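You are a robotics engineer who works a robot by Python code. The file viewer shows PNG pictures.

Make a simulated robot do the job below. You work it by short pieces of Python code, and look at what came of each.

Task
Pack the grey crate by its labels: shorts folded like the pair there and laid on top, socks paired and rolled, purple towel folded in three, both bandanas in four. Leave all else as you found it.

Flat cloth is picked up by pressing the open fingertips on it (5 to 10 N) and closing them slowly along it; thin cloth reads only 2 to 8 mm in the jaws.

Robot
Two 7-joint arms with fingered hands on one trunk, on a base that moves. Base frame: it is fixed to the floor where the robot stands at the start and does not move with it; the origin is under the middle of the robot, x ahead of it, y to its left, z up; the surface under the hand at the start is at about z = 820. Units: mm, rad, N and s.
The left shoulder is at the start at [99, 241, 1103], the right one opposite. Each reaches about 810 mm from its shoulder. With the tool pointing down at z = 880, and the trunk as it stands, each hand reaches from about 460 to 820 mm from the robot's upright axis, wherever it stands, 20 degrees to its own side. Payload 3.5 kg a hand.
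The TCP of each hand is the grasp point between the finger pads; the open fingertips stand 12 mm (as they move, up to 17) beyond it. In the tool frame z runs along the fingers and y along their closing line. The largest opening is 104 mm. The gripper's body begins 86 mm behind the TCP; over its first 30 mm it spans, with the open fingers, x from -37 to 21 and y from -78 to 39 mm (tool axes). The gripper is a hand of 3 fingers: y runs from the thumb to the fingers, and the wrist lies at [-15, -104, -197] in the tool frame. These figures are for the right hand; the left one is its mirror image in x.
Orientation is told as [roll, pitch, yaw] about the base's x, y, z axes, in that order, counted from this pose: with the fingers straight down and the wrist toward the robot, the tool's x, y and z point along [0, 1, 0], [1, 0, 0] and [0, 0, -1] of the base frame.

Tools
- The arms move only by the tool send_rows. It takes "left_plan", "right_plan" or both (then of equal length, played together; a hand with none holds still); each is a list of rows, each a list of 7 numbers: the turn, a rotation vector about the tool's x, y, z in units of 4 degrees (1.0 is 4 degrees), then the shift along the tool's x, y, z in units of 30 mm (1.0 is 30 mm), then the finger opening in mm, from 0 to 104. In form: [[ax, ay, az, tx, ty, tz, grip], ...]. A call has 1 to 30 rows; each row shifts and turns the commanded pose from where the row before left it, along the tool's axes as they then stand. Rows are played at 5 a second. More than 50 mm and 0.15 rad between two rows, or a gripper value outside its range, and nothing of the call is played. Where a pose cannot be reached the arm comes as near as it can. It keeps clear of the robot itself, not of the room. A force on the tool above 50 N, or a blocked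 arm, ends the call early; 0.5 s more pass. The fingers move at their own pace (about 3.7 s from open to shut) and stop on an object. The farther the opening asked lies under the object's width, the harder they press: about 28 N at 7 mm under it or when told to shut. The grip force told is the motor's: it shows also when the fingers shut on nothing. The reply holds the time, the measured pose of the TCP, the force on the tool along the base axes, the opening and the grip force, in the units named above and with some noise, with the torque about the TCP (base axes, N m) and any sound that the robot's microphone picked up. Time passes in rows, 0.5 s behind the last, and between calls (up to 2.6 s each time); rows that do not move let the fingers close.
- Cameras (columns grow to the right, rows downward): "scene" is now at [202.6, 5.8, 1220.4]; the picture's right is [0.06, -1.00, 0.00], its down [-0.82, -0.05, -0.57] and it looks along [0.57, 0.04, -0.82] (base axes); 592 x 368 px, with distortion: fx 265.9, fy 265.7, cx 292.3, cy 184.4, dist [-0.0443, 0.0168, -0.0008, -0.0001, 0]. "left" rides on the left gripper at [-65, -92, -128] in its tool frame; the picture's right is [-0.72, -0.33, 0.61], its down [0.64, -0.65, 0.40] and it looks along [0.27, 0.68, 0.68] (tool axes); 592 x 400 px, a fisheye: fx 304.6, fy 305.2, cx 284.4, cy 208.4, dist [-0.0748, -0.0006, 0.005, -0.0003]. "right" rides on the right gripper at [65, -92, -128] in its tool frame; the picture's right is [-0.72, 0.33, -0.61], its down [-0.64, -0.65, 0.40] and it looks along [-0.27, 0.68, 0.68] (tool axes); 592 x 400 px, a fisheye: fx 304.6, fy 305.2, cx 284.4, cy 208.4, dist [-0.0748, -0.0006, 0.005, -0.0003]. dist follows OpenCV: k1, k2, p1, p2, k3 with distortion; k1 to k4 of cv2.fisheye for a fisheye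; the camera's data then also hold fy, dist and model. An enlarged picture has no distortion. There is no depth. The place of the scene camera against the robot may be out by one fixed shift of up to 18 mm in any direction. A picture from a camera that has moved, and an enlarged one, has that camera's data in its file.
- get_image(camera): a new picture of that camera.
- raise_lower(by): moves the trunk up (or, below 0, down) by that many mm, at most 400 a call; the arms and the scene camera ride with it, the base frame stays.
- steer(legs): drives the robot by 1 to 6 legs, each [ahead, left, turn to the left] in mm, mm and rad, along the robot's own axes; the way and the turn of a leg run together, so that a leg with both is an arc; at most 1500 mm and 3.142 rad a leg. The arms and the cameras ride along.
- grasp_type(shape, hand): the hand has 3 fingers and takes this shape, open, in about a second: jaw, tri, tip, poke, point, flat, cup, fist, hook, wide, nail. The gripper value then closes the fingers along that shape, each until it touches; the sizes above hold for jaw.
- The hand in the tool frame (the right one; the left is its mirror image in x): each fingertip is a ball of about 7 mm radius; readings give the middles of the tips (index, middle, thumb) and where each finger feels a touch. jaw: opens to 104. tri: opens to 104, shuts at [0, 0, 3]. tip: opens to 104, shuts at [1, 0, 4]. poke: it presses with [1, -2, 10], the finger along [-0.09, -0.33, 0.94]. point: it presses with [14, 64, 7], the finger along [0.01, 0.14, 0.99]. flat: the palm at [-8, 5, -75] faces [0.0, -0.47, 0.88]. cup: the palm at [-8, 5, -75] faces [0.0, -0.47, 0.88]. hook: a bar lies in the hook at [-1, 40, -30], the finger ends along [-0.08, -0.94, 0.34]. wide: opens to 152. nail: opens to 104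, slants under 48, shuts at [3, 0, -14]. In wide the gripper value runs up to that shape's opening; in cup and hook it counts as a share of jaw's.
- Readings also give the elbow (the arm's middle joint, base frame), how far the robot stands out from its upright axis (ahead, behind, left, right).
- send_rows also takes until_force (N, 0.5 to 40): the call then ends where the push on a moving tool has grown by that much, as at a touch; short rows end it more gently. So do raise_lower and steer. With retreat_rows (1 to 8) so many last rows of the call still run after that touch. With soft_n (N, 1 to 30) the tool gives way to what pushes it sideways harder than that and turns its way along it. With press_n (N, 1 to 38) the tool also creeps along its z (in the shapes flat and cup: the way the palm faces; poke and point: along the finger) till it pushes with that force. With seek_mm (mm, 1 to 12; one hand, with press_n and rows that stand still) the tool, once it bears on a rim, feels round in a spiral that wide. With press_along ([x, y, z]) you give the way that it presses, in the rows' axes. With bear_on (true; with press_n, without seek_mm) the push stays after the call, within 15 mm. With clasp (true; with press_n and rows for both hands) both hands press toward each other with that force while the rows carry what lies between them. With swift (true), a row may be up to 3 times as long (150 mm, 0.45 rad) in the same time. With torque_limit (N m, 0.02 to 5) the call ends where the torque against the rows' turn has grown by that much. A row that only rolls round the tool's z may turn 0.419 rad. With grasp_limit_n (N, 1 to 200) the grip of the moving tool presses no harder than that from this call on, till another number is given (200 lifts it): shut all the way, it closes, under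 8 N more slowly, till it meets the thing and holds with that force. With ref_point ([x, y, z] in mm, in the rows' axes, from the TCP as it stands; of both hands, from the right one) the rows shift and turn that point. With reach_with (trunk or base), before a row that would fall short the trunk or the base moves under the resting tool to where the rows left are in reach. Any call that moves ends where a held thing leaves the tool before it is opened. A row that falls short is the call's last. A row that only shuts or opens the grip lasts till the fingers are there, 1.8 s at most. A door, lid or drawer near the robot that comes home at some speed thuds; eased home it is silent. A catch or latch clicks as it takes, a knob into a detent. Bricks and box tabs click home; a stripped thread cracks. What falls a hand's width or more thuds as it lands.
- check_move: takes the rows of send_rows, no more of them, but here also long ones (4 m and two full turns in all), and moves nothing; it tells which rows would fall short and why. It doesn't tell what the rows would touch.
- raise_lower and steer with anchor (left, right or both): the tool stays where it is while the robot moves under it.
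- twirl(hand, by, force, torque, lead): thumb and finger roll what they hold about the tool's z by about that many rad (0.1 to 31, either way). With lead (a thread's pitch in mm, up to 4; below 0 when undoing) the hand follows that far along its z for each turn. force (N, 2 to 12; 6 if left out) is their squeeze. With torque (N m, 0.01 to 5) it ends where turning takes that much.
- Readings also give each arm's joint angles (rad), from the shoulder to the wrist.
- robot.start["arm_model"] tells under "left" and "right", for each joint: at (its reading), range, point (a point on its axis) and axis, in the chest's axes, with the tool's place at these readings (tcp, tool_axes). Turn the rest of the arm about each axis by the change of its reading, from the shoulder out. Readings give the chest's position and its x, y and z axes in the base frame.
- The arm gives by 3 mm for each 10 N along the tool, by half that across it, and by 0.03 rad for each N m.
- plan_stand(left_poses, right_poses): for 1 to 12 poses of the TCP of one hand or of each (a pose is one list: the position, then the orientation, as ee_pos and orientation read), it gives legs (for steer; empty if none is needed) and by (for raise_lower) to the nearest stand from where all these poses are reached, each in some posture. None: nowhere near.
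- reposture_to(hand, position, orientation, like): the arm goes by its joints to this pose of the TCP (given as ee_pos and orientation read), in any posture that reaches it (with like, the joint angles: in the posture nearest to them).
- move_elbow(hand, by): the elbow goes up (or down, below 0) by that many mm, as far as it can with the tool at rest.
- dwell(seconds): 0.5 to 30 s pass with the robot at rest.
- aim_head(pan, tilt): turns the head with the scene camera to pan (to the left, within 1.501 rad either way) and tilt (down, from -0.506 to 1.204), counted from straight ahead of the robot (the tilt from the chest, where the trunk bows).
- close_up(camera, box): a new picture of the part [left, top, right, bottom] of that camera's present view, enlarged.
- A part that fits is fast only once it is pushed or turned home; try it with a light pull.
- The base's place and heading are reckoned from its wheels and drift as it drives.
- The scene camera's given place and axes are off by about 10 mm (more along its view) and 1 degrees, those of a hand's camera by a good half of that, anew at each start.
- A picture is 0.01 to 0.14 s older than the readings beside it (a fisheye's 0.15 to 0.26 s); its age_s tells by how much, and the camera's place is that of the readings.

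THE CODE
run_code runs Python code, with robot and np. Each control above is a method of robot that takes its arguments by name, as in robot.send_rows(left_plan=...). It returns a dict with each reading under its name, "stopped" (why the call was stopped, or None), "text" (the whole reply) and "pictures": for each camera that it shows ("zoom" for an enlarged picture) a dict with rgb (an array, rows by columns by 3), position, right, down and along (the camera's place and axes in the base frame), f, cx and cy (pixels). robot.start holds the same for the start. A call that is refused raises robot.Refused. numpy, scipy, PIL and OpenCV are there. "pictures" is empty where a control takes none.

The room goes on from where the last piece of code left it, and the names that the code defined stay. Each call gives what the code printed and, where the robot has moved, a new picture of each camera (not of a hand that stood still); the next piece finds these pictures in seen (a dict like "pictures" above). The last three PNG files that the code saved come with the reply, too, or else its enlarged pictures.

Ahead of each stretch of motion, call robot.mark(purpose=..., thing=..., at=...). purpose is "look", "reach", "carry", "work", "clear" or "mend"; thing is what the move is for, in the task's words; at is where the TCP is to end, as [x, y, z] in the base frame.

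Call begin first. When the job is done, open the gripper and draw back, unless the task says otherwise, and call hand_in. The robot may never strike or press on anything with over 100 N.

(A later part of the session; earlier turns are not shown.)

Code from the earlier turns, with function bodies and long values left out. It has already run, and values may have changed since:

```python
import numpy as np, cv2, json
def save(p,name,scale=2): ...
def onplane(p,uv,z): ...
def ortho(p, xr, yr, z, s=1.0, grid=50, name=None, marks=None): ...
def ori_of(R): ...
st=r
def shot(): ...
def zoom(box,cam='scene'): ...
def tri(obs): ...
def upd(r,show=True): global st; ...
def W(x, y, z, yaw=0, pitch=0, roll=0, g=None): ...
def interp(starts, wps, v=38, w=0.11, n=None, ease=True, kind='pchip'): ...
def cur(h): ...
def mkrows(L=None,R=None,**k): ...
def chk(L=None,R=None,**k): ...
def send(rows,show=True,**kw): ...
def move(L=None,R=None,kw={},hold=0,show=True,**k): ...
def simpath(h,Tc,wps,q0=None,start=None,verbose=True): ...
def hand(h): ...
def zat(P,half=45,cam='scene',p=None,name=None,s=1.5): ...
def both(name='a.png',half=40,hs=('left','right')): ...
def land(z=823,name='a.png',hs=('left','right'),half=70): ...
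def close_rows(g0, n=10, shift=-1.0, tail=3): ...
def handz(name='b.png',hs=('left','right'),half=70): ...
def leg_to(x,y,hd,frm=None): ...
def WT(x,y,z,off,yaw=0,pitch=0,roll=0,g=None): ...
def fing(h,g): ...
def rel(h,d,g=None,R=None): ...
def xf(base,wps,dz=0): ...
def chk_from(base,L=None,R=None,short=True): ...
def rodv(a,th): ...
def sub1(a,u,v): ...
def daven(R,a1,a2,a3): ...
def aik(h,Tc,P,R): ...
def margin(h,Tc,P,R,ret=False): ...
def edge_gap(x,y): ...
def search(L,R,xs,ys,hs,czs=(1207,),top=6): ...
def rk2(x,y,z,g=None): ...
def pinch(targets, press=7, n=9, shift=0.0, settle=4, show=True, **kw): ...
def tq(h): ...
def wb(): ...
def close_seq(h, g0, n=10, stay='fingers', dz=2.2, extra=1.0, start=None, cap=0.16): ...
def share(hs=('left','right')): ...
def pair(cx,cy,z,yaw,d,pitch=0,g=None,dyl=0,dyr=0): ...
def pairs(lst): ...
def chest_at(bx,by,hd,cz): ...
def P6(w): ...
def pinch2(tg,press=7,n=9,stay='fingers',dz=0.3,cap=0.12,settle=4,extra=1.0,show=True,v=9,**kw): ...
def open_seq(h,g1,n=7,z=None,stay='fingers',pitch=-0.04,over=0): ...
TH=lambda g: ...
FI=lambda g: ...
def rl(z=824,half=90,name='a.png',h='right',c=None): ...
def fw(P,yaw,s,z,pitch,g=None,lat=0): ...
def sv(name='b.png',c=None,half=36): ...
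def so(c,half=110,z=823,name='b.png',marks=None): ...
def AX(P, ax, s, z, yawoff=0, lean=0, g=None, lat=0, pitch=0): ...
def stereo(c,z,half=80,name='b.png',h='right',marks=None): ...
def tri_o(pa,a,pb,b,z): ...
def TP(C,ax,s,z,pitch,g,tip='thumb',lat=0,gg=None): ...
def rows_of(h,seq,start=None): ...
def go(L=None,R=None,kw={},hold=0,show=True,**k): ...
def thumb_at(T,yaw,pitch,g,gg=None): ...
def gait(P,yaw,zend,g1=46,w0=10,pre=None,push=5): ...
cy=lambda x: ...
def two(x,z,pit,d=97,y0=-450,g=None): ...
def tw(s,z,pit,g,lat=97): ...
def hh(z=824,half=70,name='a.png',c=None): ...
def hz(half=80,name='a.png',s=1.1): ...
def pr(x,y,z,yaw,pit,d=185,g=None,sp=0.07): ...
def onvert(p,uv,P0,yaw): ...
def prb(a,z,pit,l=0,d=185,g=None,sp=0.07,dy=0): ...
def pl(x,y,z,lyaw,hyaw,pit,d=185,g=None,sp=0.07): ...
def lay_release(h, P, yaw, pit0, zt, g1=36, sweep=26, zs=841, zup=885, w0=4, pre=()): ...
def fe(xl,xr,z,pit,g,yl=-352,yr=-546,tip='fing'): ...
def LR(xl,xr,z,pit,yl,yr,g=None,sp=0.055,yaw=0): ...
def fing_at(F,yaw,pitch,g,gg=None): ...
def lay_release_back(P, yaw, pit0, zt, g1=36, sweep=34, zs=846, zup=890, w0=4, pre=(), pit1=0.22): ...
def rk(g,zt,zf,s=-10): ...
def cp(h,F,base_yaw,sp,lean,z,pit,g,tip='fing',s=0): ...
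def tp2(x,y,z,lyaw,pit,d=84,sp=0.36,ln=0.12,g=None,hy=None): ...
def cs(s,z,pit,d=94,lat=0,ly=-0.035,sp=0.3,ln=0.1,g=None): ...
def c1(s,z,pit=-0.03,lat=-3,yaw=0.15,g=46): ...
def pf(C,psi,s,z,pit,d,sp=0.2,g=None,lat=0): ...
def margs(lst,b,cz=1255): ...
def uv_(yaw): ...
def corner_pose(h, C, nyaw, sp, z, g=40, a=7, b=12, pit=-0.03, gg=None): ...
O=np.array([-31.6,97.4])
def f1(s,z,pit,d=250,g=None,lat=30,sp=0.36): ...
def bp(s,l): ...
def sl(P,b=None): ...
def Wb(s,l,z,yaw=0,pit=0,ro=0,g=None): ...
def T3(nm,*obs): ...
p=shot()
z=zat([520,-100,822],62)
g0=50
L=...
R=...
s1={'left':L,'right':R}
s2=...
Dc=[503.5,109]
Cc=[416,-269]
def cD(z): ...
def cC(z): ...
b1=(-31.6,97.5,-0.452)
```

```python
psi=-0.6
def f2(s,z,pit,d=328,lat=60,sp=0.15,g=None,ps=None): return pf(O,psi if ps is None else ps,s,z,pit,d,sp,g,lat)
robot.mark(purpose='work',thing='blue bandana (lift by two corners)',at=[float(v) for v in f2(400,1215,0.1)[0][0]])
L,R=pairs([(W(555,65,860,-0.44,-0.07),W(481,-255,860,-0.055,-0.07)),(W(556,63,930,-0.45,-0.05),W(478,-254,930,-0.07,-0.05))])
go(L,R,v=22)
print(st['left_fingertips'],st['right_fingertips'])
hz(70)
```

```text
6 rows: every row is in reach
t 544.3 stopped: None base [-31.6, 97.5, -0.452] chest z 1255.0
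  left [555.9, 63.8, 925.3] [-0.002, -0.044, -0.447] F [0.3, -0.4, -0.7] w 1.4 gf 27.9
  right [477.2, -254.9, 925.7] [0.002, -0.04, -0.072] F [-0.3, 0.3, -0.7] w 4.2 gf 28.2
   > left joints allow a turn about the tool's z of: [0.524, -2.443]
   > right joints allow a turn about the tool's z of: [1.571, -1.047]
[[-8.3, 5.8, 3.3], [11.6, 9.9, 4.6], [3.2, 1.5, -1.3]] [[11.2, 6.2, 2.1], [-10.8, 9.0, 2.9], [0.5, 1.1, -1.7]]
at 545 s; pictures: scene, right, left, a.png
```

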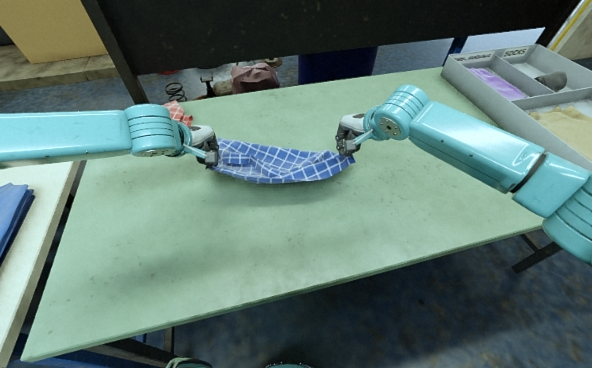

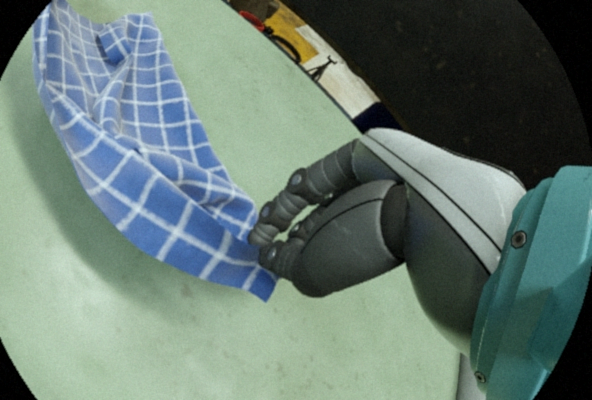

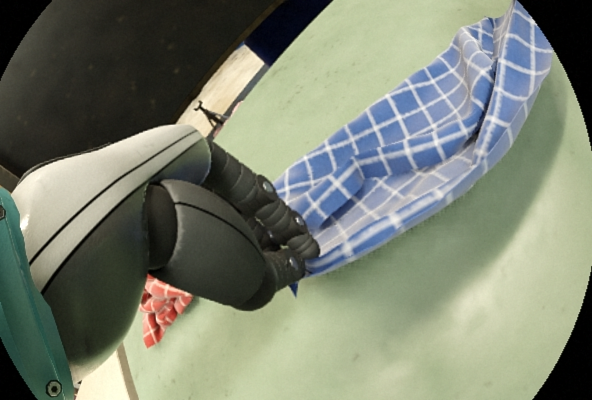

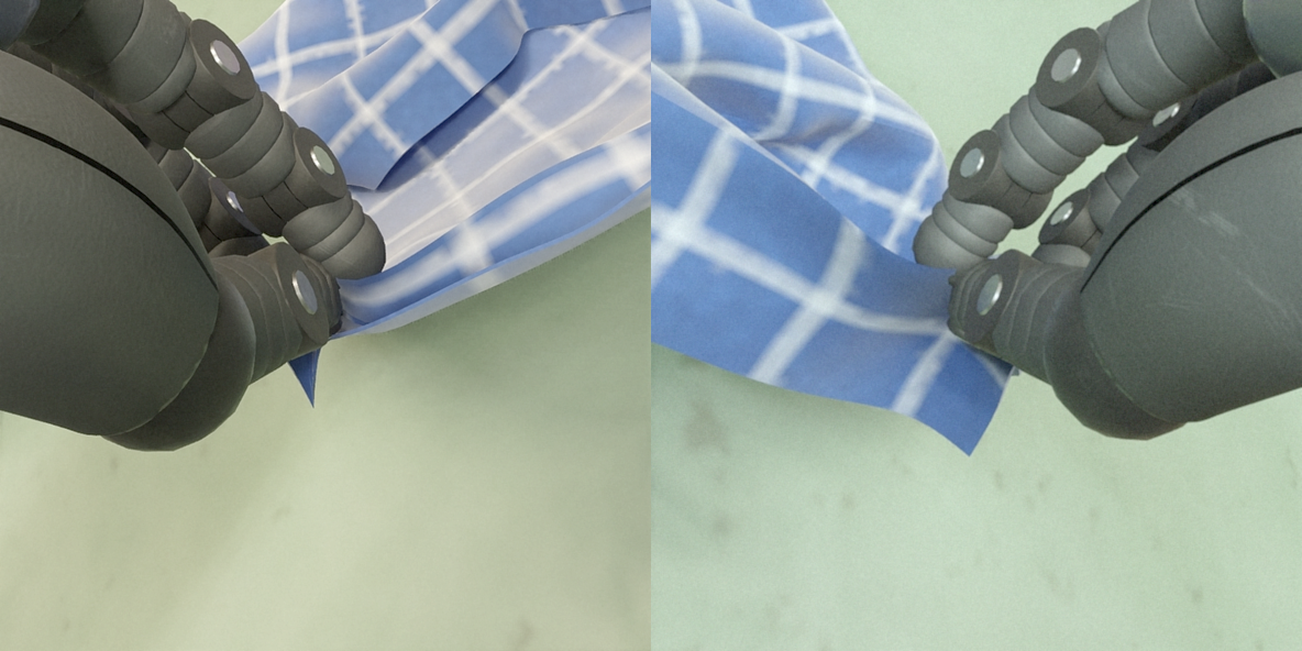

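```python
L,R=pairs([f2(570,1060,0,ps=-0.36,lat=-5),f2(490,1190,0.05,ps=-0.52,lat=40),f2(405,1222,0.1)])
go(L,R,v=28,hold=4)
print(st['left_fingertips'],st['right_fingertips'])
p=shot(); save(p,'a.png',2); hz(90,'b.png')
```

```text
16 rows: every row is in reach
t 548.6 stopped: None base [-31.6, 97.5, -0.452] chest z 1255.4
  left [430.1, 52.8, 1221.8] [0.005, 0.106, -0.749] F [0.2, 0.1, -0.1] w 1.4 gf 28.4
  right [243.5, -216.0, 1220.8] [-0.004, 0.096, -0.45] F [0.1, -0.4, -0.2] w 3.8 gf 27.8
   > left joints allow a turn about the tool's z of: [2.443, -2.443]
   > right joints allow a turn about the tool's z of: [2.269, -3.665]
[[-7.3, 5.0, 3.2], [11.6, 9.9, 4.6], [3.9, 3.3, -0.7]] [[11.2, 6.2, 2.1], [-10.8, 9.0, 2.9], [0.5, 1.1, -1.7]]
at 550 s; pictures: scene, right, left, a.png, b.png
```

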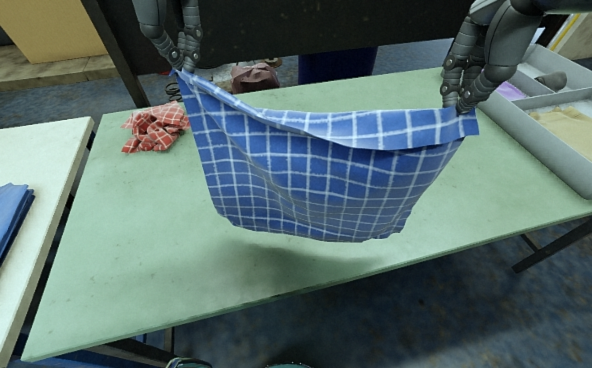

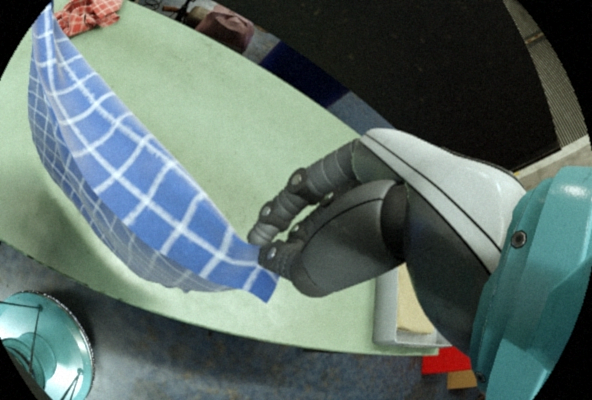

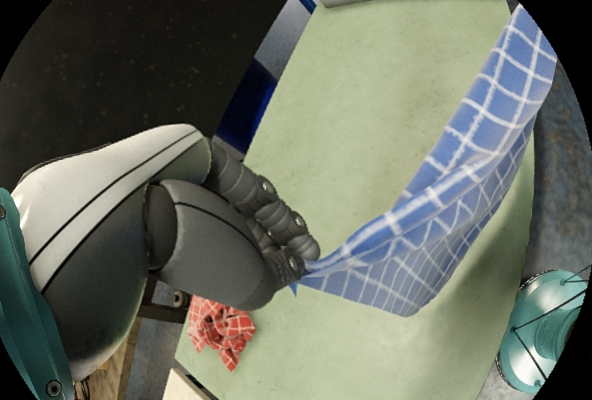

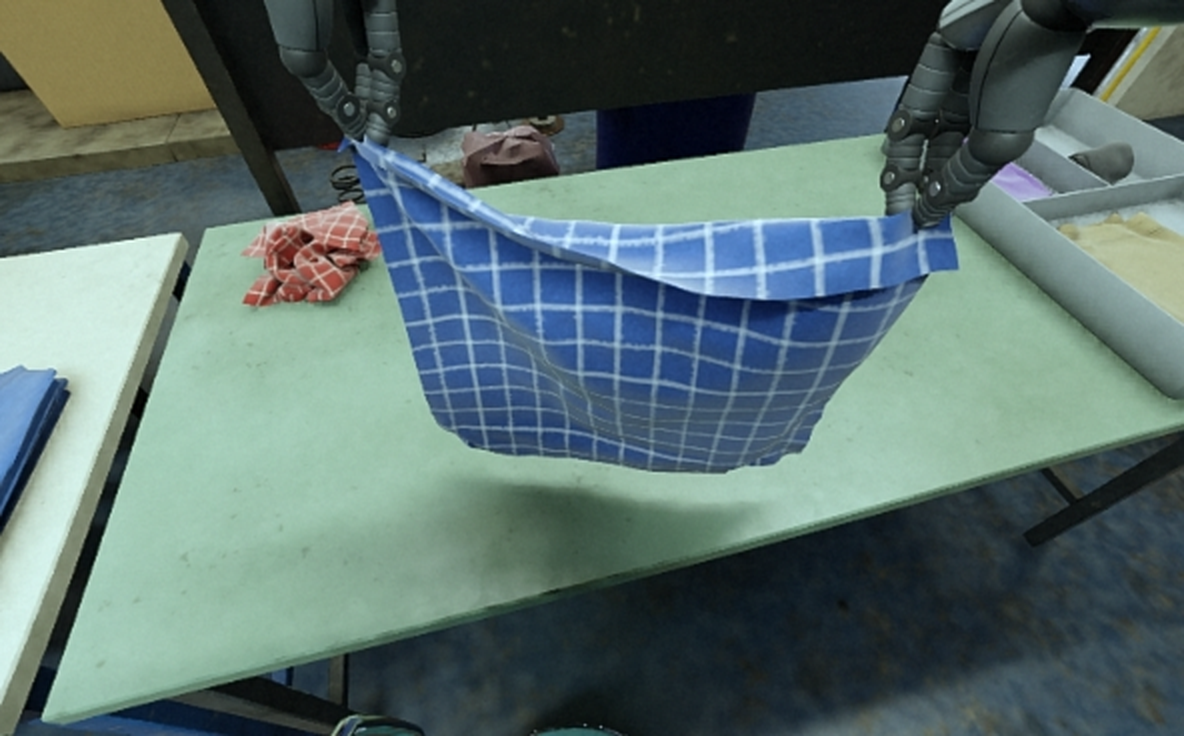

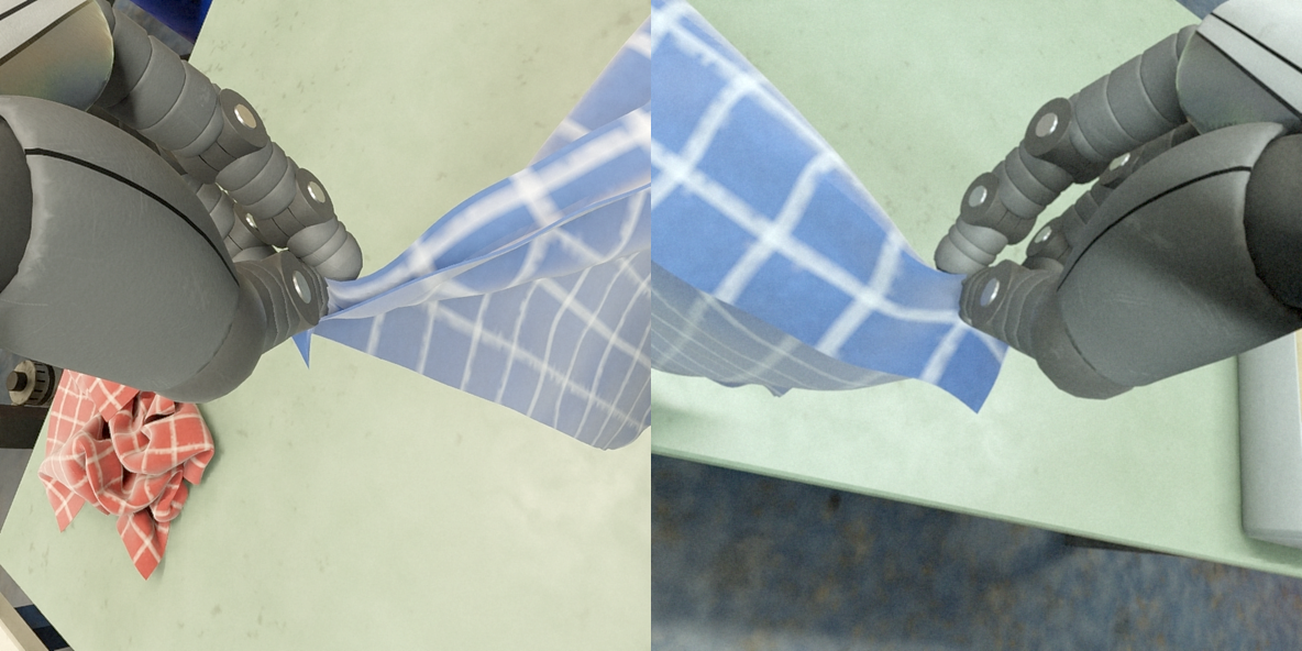

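```python
zs=zoom([200,170,430,270]); save((255*(zs['rgb']/255.)**0.7).astype(np.uint8),'a.png',1.9)
redL=zoom([175,285,270,380],'left'); save(redL,'c.png',1.6)
ims=[zoom([370,240,480,350],'left')['rgb'],zoom([120,220,230,330],'right')['rgb']]
save((255*(np.hstack(ims)/255.)**0.7).astype(np.uint8),'b.png',1.1)
print(sl(st['left_ee_pos']),sl(st['right_ee_pos']))
```

```text
[ 434.9  161.4 1221.8] [ 384.4 -161.9 1220.8]
at 551 s; pictures: a.png, c.png, b.png
```

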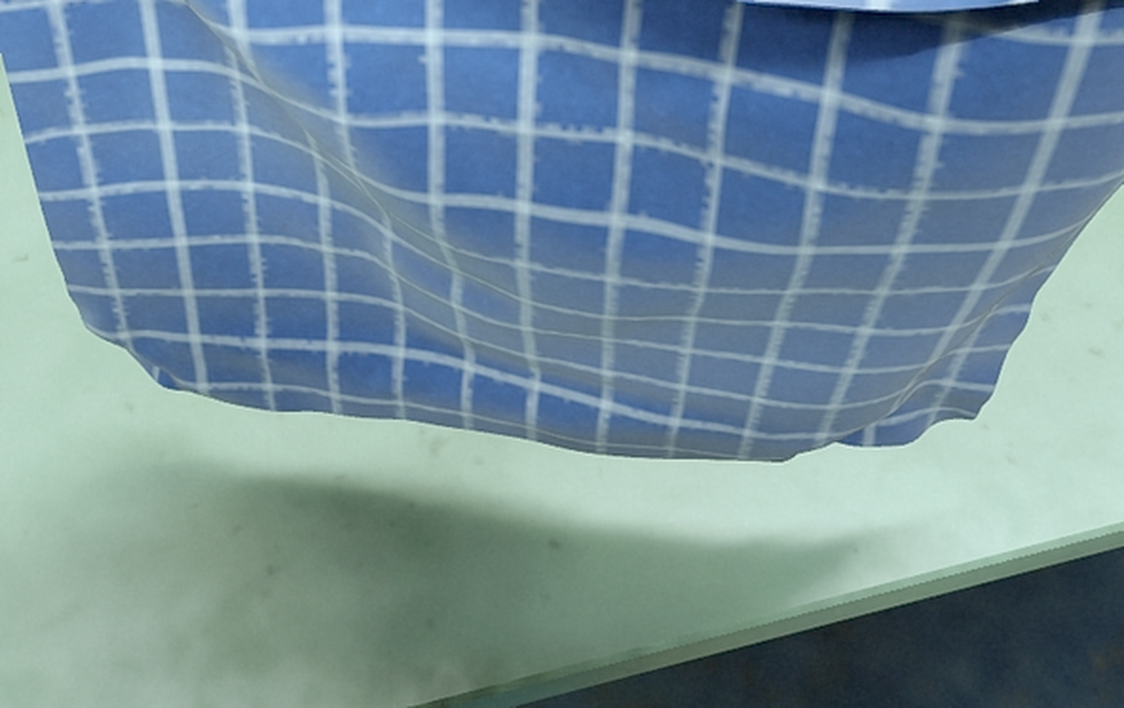

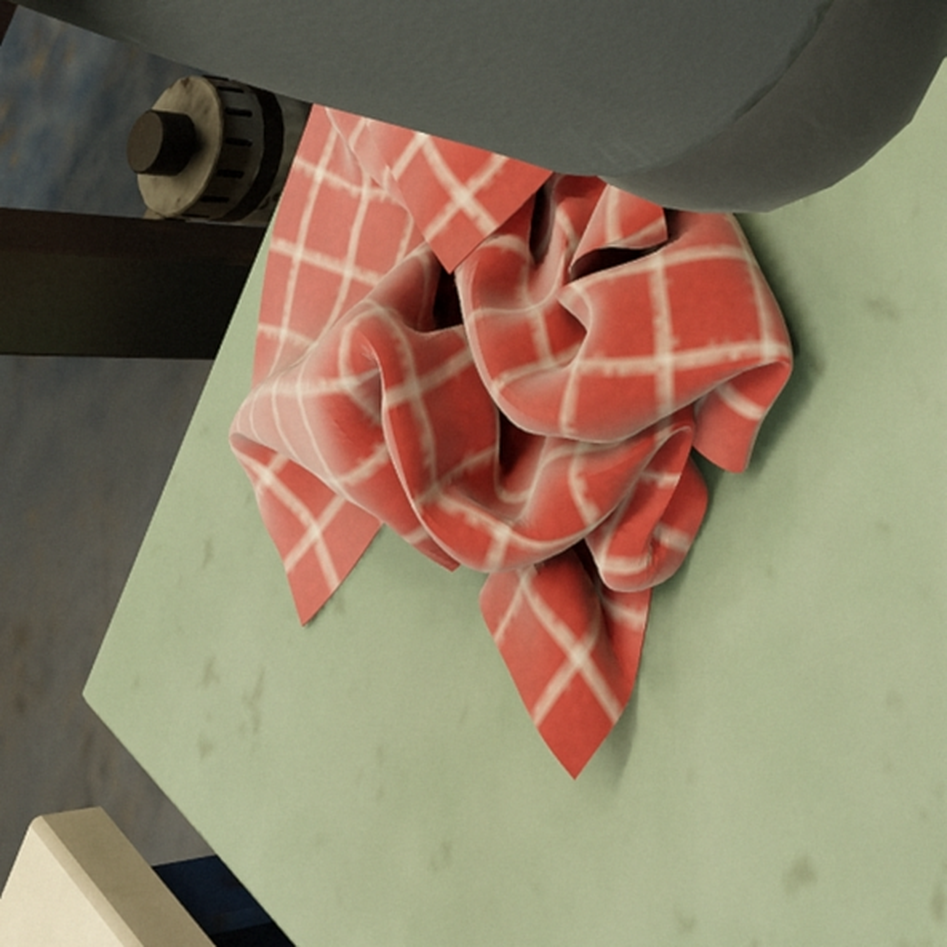

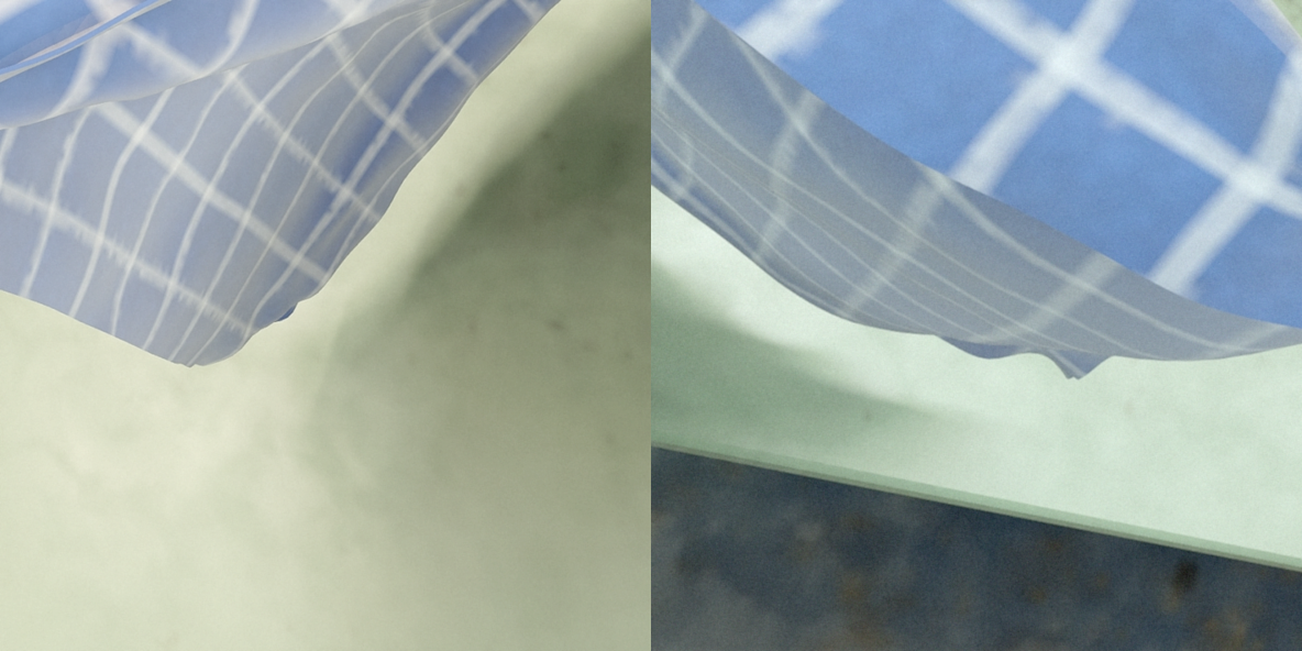

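```python
lst=[f2(412,1200,0.08,332),f2(455,1176,0.02,332),f2(520,1146,-0.05,332),f2(620,1060,-0.2,332),f2(700,968,-0.3,332)]
print(margs(lst,b1))
L,R=pairs(lst)
robot.mark(purpose='work',thing='blue bandana (fold in half)',at=[float(v) for v in L[-1][0]])
go(L,R,v=26)
print(st['left_fingertips'],st['right_fingertips'])
p=shot(); save(p,'a.png',2)
z=zat([440,-130,822],75); ortho(z,(250,720),(-400,120),821,2.0,grid=20,name='b.png')
```

```text
[(0.43, 0.24), (0.51, 0.29), (0.69, 0.43), (1.0, 0.7), (0.4, 1.01)]
17 rows: every row is in reach
t 554.7 stopped: None base [-31.6, 97.5, -0.452] chest z 1256.3
  left [672.8, -112.6, 968.8] [-0.002, -0.298, -0.752] F [0.3, -0.2, -0.4] w 1.4 gf 28.3
  right [486.1, -384.5, 967.7] [0.005, -0.298, -0.45] F [-2.0, 0.3, 0.1] w 3.5 gf 27.6
   > left joints allow a turn about the tool's z of: [0.0, -1.047]
   > right joints allow a turn about the tool's z of: [1.571, -0.524]
[[-7.3, 5.0, 3.2], [11.5, 10.1, 4.1], [3.9, 1.5, -1.4]] [[11.2, 6.2, 2.1], [-10.8, 9.0, 2.9], [0.4, 0.8, 0.3]]
at 555 s; pictures: scene, right, left, a.png, b.png
```

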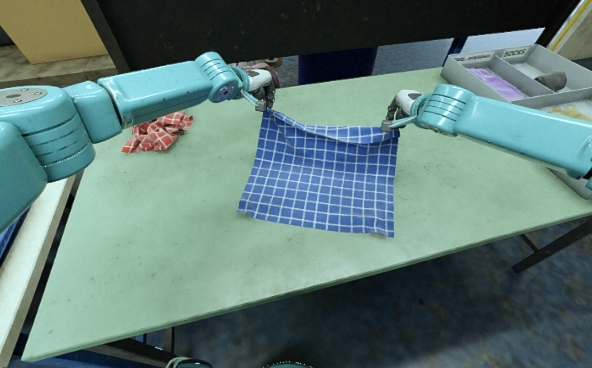

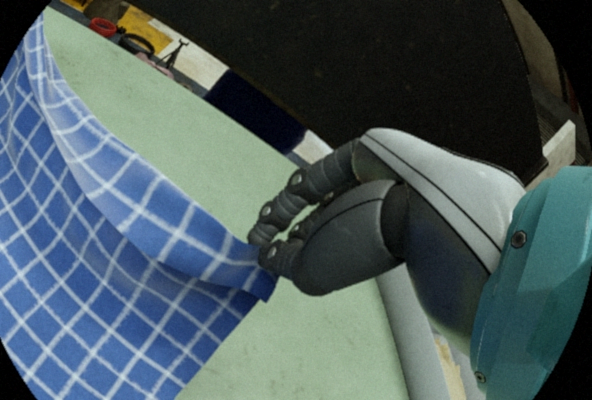

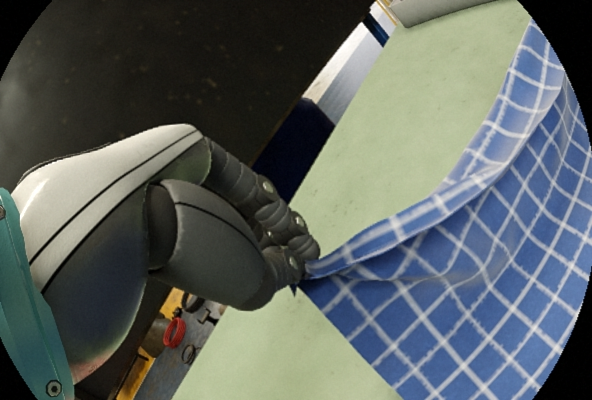

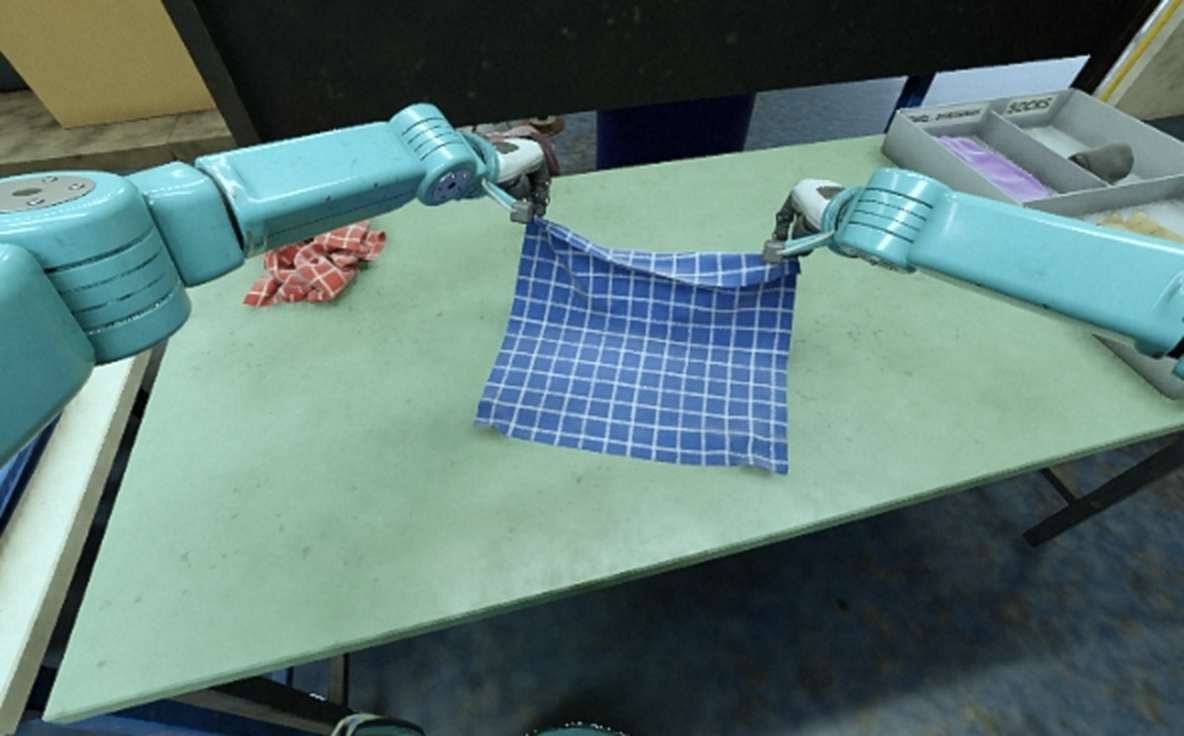

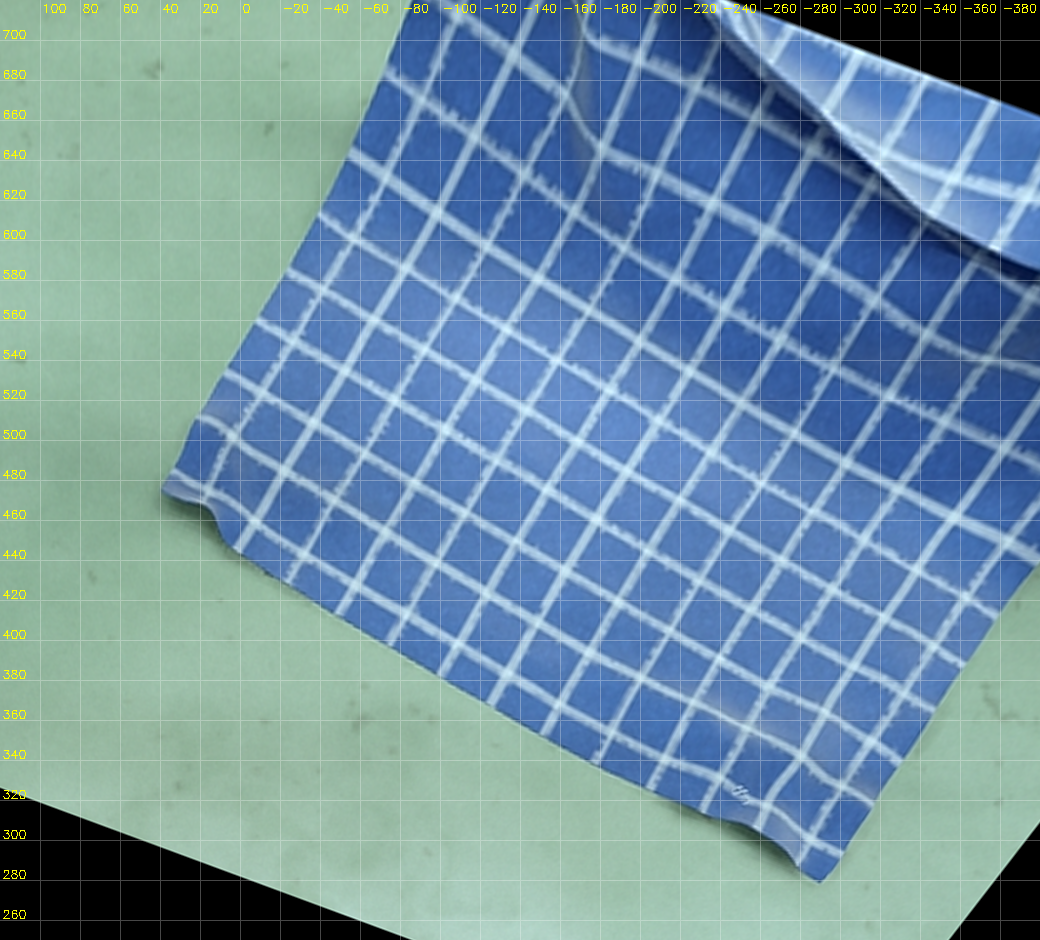

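```python
CL=np.array([468,41.]); CR=np.array([279,-290.]); pf1=-0.555; uf,nf=uv_(pf1)
def f3(ds,z,pit,dl=0,dr=0,g=None,sp=0.15,b=24):
    a=CL+(ds+dl)*uf-b*nf; c=CR+(ds+dr)*uf+b*nf
    return W(a[0],a[1],z,pf1-sp,pit,g=g),W(c[0],c[1],z,pf1+sp,pit,g=g)
lst=[f3(200,968,-0.25),f3(140,948,-0.15),f3(85,908,-0.02),f3(52,872,0.1)]
print(margs(lst,b1)); L,R=pairs(lst)
go(L,R,v=22)
print(st['left_fingertips'],st['right_fingertips'])
z=zat([440,-160,825],70); ortho(z,(250,700),(-440,90),824,2.0,grid=20,name='b.png'); save(z,'c.png',1.8)
hz(110)
```

```text
[(0.89, 1.0), (0.96, 0.8), (0.84, 0.7), (0.85, 0.71)]
12 rows: every row is in reach
t 558.0 stopped: None base [-31.6, 97.4, -0.452] chest z 1255.9
  left [499.3, -7.1, 870.9] [-0.004, 0.096, -0.7] F [0.4, -0.8, 0.0] w 1.4 gf 28.4
  right [336.5, -296.8, 871.5] [-0.005, 0.101, -0.41] F [0.0, -0.8, 0.3] w 3.5 gf 27.6
   > left joints allow a turn about the tool's z of: [0.524, -2.094]
   > right joints allow a turn about the tool's z of: [2.269, -0.698]
[[-7.3, 5.0, 3.2], [12.1, 9.9, 5.4], [4.1, 2.4, -1.1]] [[11.2, 6.2, 2.1], [-10.5, 8.5, 3.5], [0.4, 0.8, 0.3]]
at 558 s; pictures: scene, right, left, b.png, c.png, a.png
```

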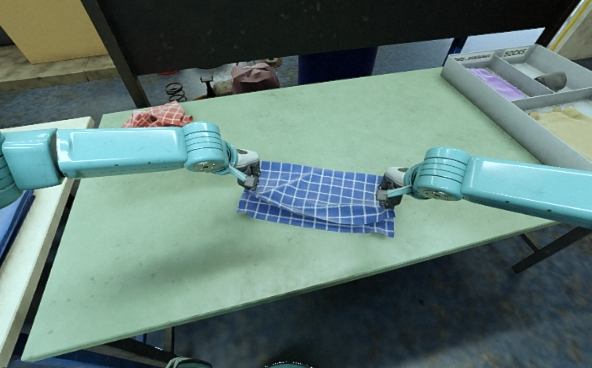

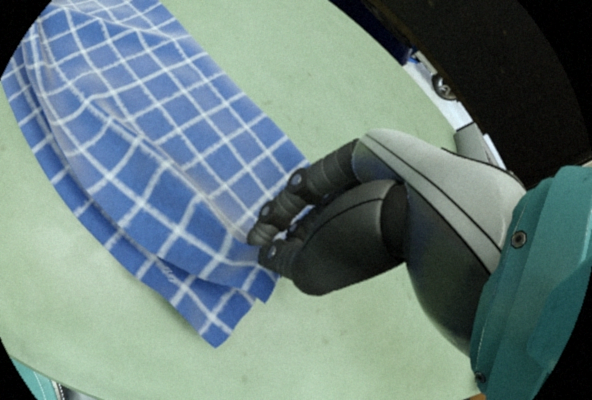

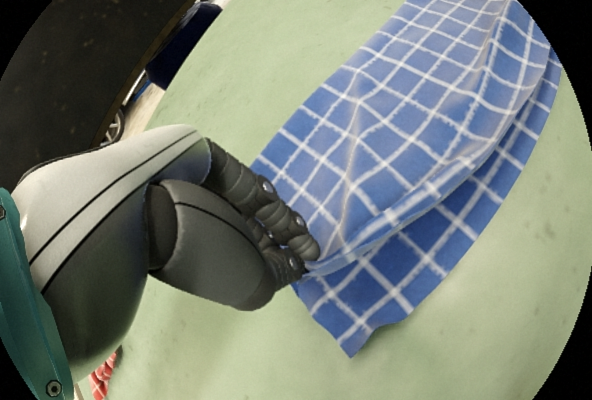

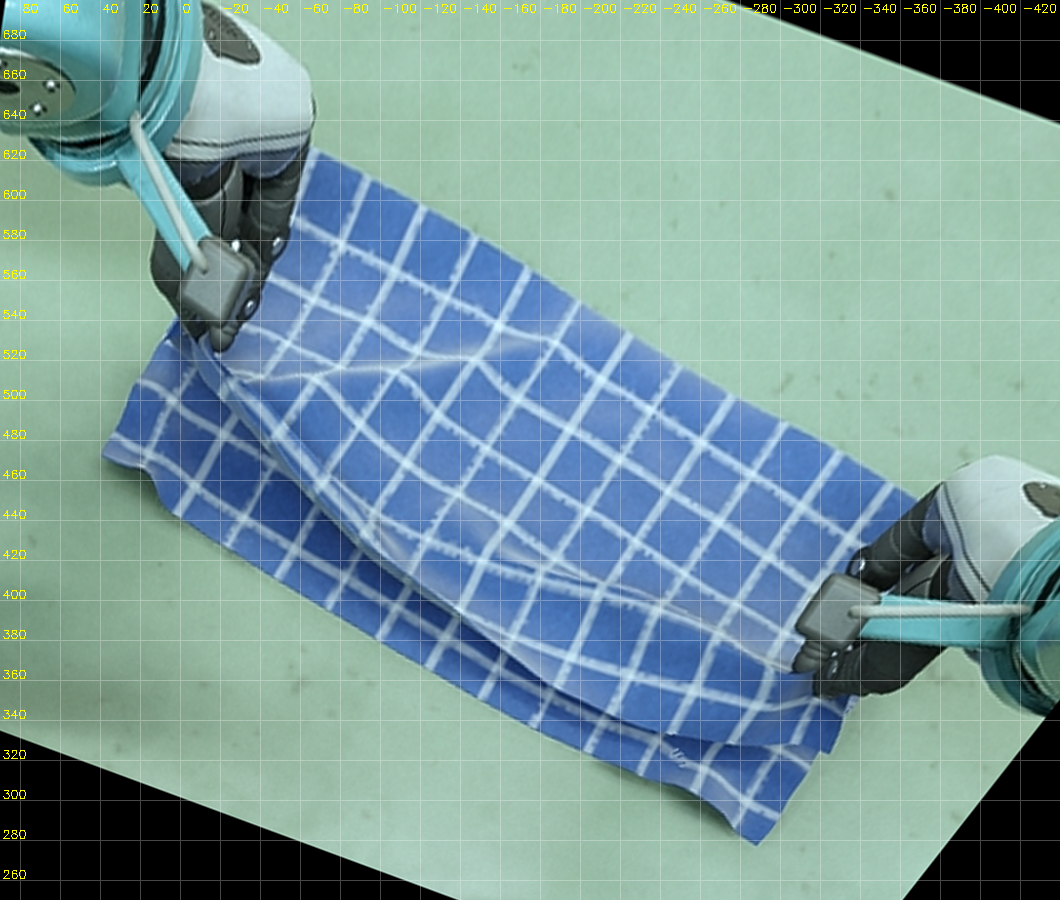

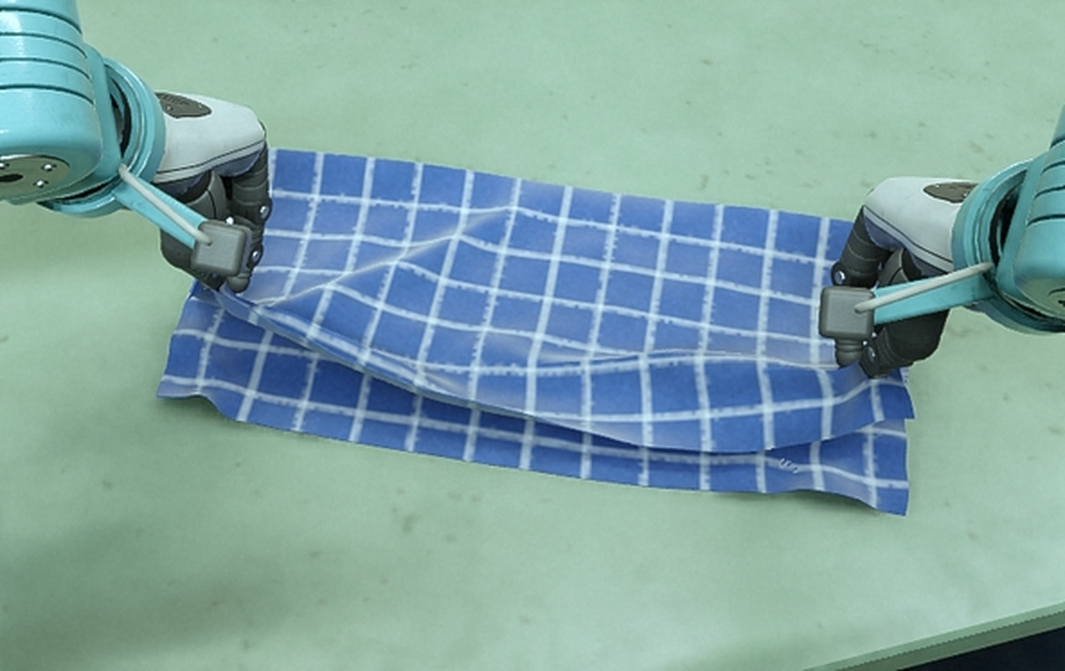

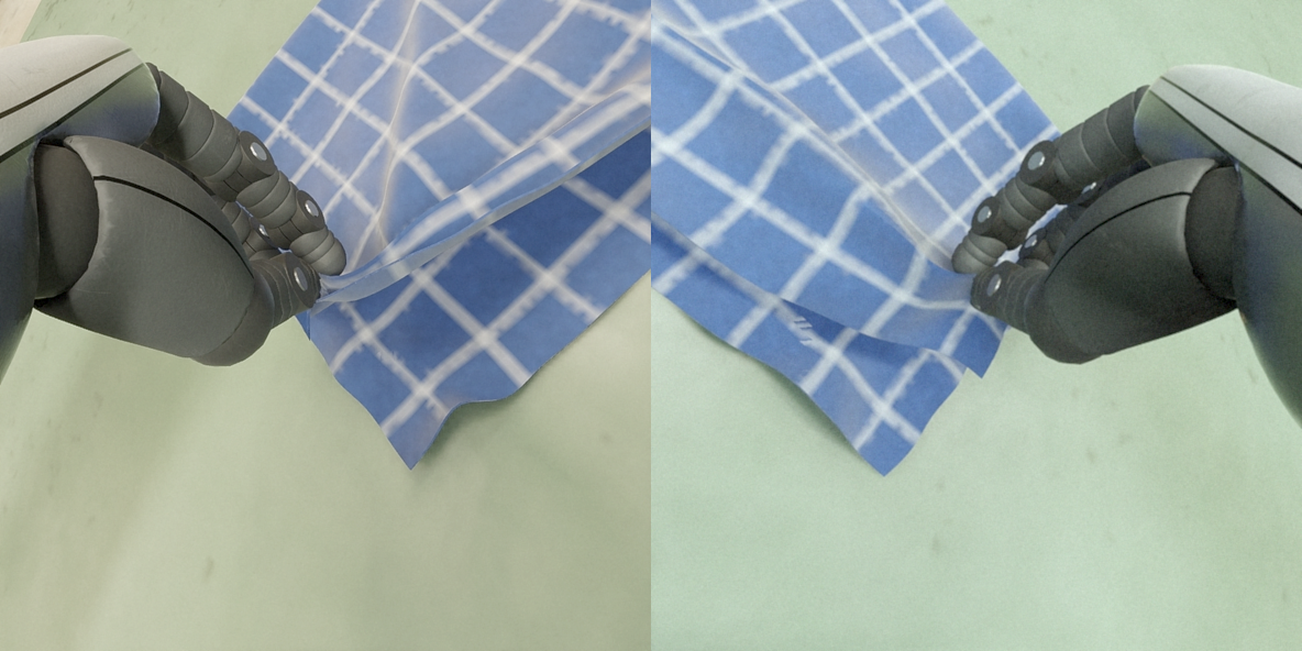

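```python
def rel_back(w,g1=44,zt=833.5,zf=835,n=8,up=(8,24,42),back=4):
    P,R,_=w; yaw=ori_of(R)[2]; u=np.array([np.cos(yaw),np.sin(yaw),0]); F=P+R@np.array([0,9,4.]); seq=[]
    for a in np.linspace(0,1,n+1)[1:]:
        g=g1*a; pit=-np.clip((zf-zt)/(max(g,6)+15),-0.1,0.1); Ft=F.copy(); Ft[2]=F[2]+(zf-F[2])*min(1,2*a)
        seq.append(fing_at(Ft,yaw,pit,g))
    seq.append(seq[-1])
    for i,d in enumerate(up):
        Ft=F-u*back*(i+1)/len(up); Ft[2]=zf+d; seq.append(fing_at(Ft,yaw,pit,g1))
    return seq
w1=f3(50,852,0.08); w2=f3(47,838,0.02)
s0=interp({h:cur(h) for h in('left','right')},{'left':[w1[0],w2[0]],'right':[w1[1],w2[1]]},v=11)
rows={h+'_plan':rows_of(h,s0[h]+rel_back(w2[i])) for i,h in enumerate(('left','right'))}
send(rows)
print(st['left_fingertips'],st['right_fingertips'])
z=zat([440,-160,825],70); ortho(z,(250,700),(-440,90),824,2.0,grid=20,name='b.png')
hz(110)
```

```text
t 561.9 stopped: None base [-31.6, 97.5, -0.452] chest z 1256.8
  left [477.2, 10.9, 879.9] [0.002, -0.031, -0.707] F [-0.1, -0.4, -0.5] w 43.8 gf 0.0
  right [309.2, -284.8, 879.9] [0.004, -0.024, -0.401] F [-0.1, -0.5, -0.4] w 43.0 gf 0.0
   > left joints allow a turn about the tool's z of: [0.698, -2.443]
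   > right joints allow a turn about the tool's z of: [2.094, -0.698]
[[-6.3, 29.3, 3.6], [10.1, 28.8, 3.2], [-0.8, -30.0, 2.8]] [[5.9, 29.4, 4.0], [-10.9, 29.1, 3.9], [-0.1, -29.7, 2.8]]
at 562 s; pictures: scene, right, left, b.png, a.png
```

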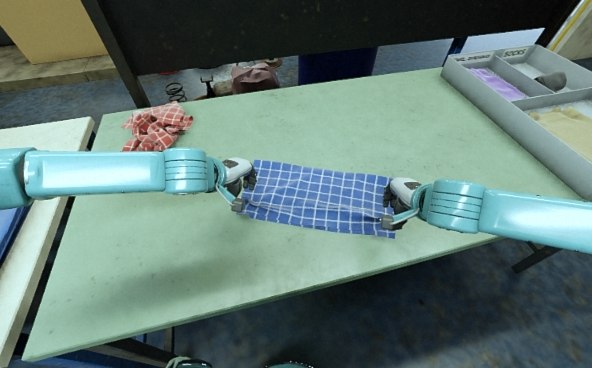

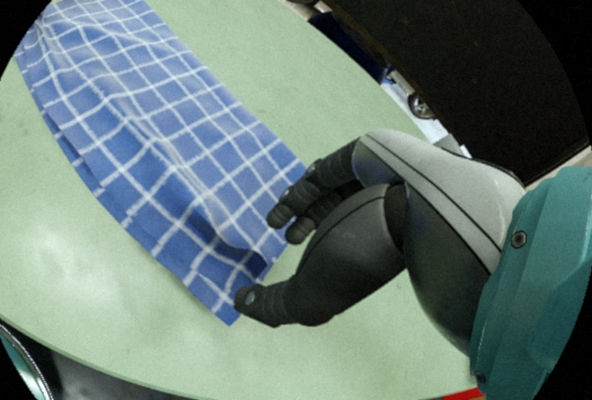

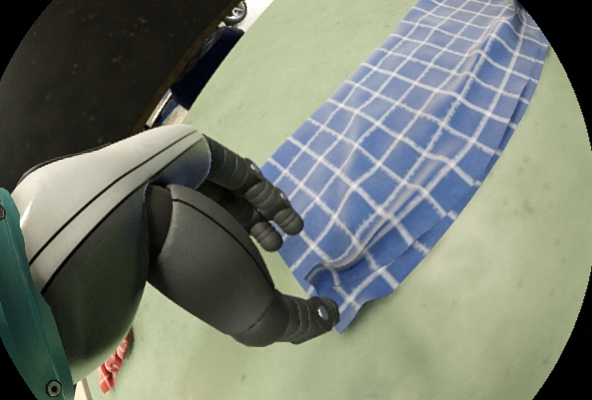

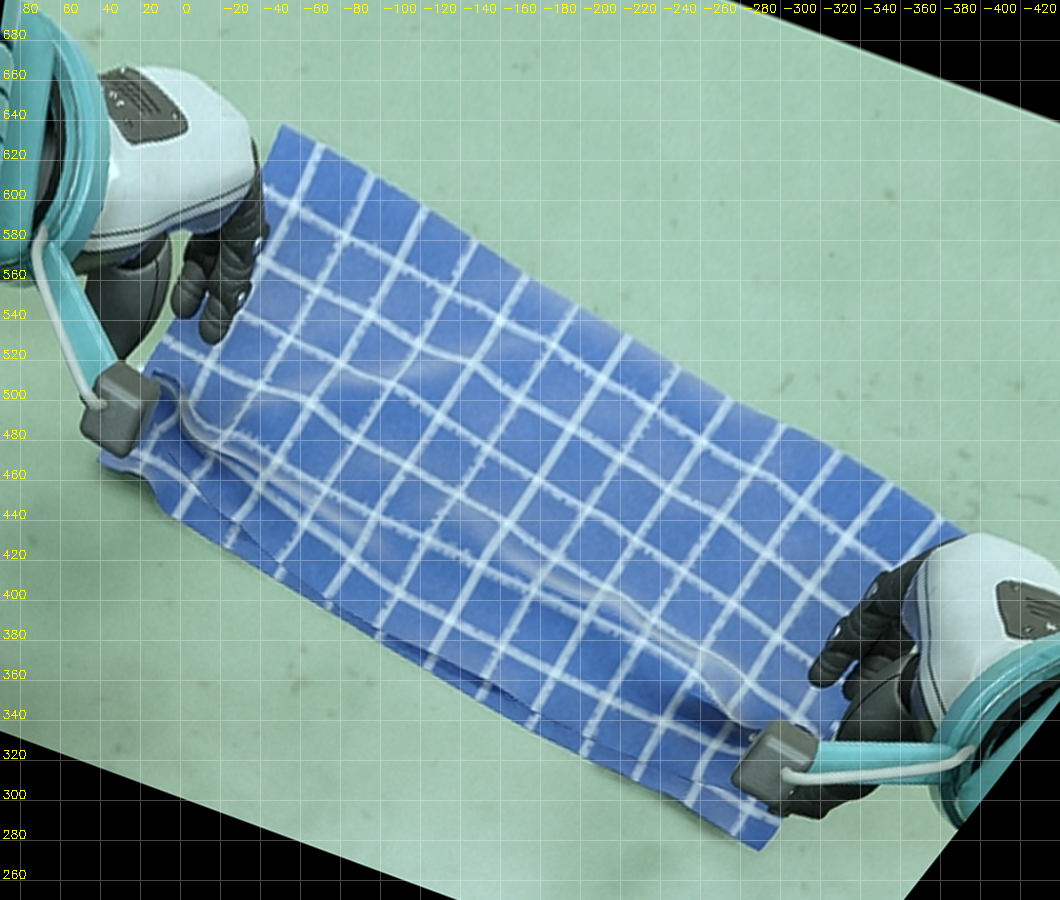

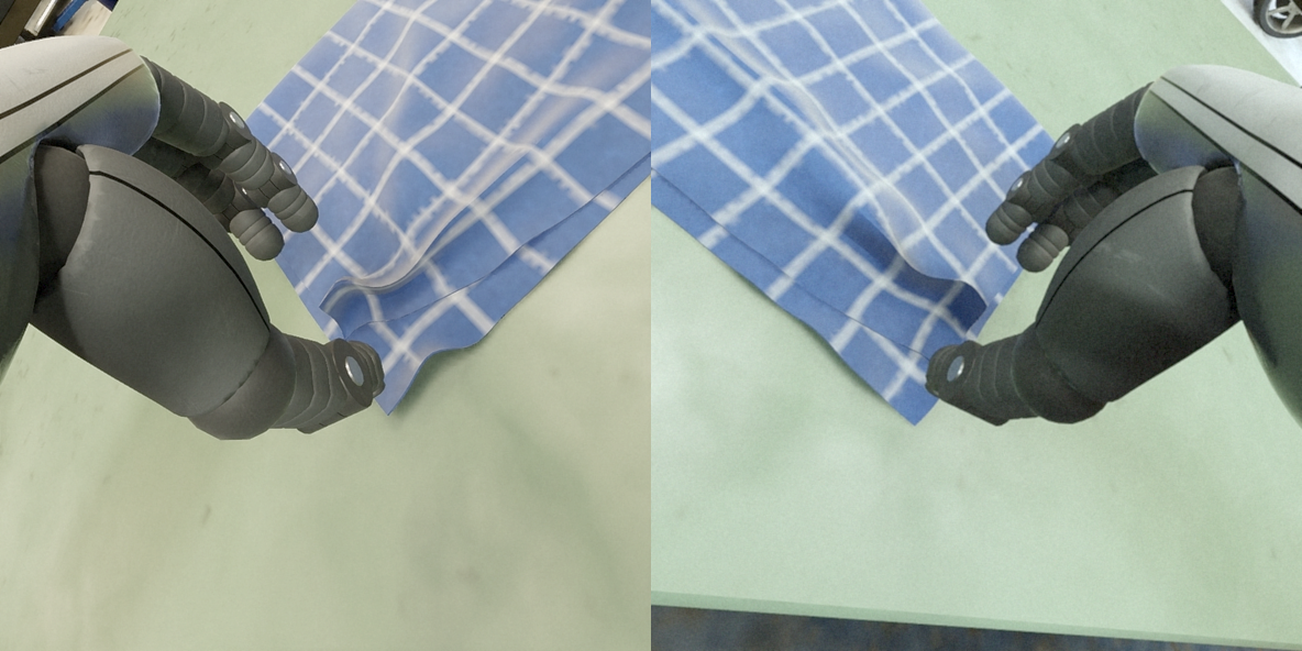

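```python
Mc=np.array([451,-174.]); ax=1.02
lst=[tp2(*Mc,832,ax,-0.03,d=135,sp=0.15,ln=0.05),tp2(*Mc,1060,ax,0,d=135,sp=0.2,ln=0.05)]
L,R=pairs(lst)
print(search(L,R,range(0,101,20),range(-760,-400,30),(0.5,0.6,0.7,0.8,0.9),czs=(1255,),top=10))
print([round(edge_gap(60,y)) for y in(-500,-600,-700)])
p=shot()
for uv in ((60,350),(300,290),(480,245)): pass
ortho(p,(100,700),(-900,300),819.5,0.9,grid=50,name='a.png')
```

```text
[(0.77, 100, -610, 0.9, 1255), (0.76, 60, -580, 0.8, 1255), (0.71, 100, -580, 0.9, 1255), (0.71, 100, -640, 0.9, 1255), (0.71, 60, -550, 0.8, 1255), (0.7, 80, -610, 0.9, 1255), (0.7, 40, -580, 0.8, 1255), (0.69, 80, -580, 0.9, 1255), (0.69, 20, -520, 0.7, 1255), (0.68, 80, -580, 0.8, 1255)]
[172, 167, 163]
at 562 s; pictures: a.png
```

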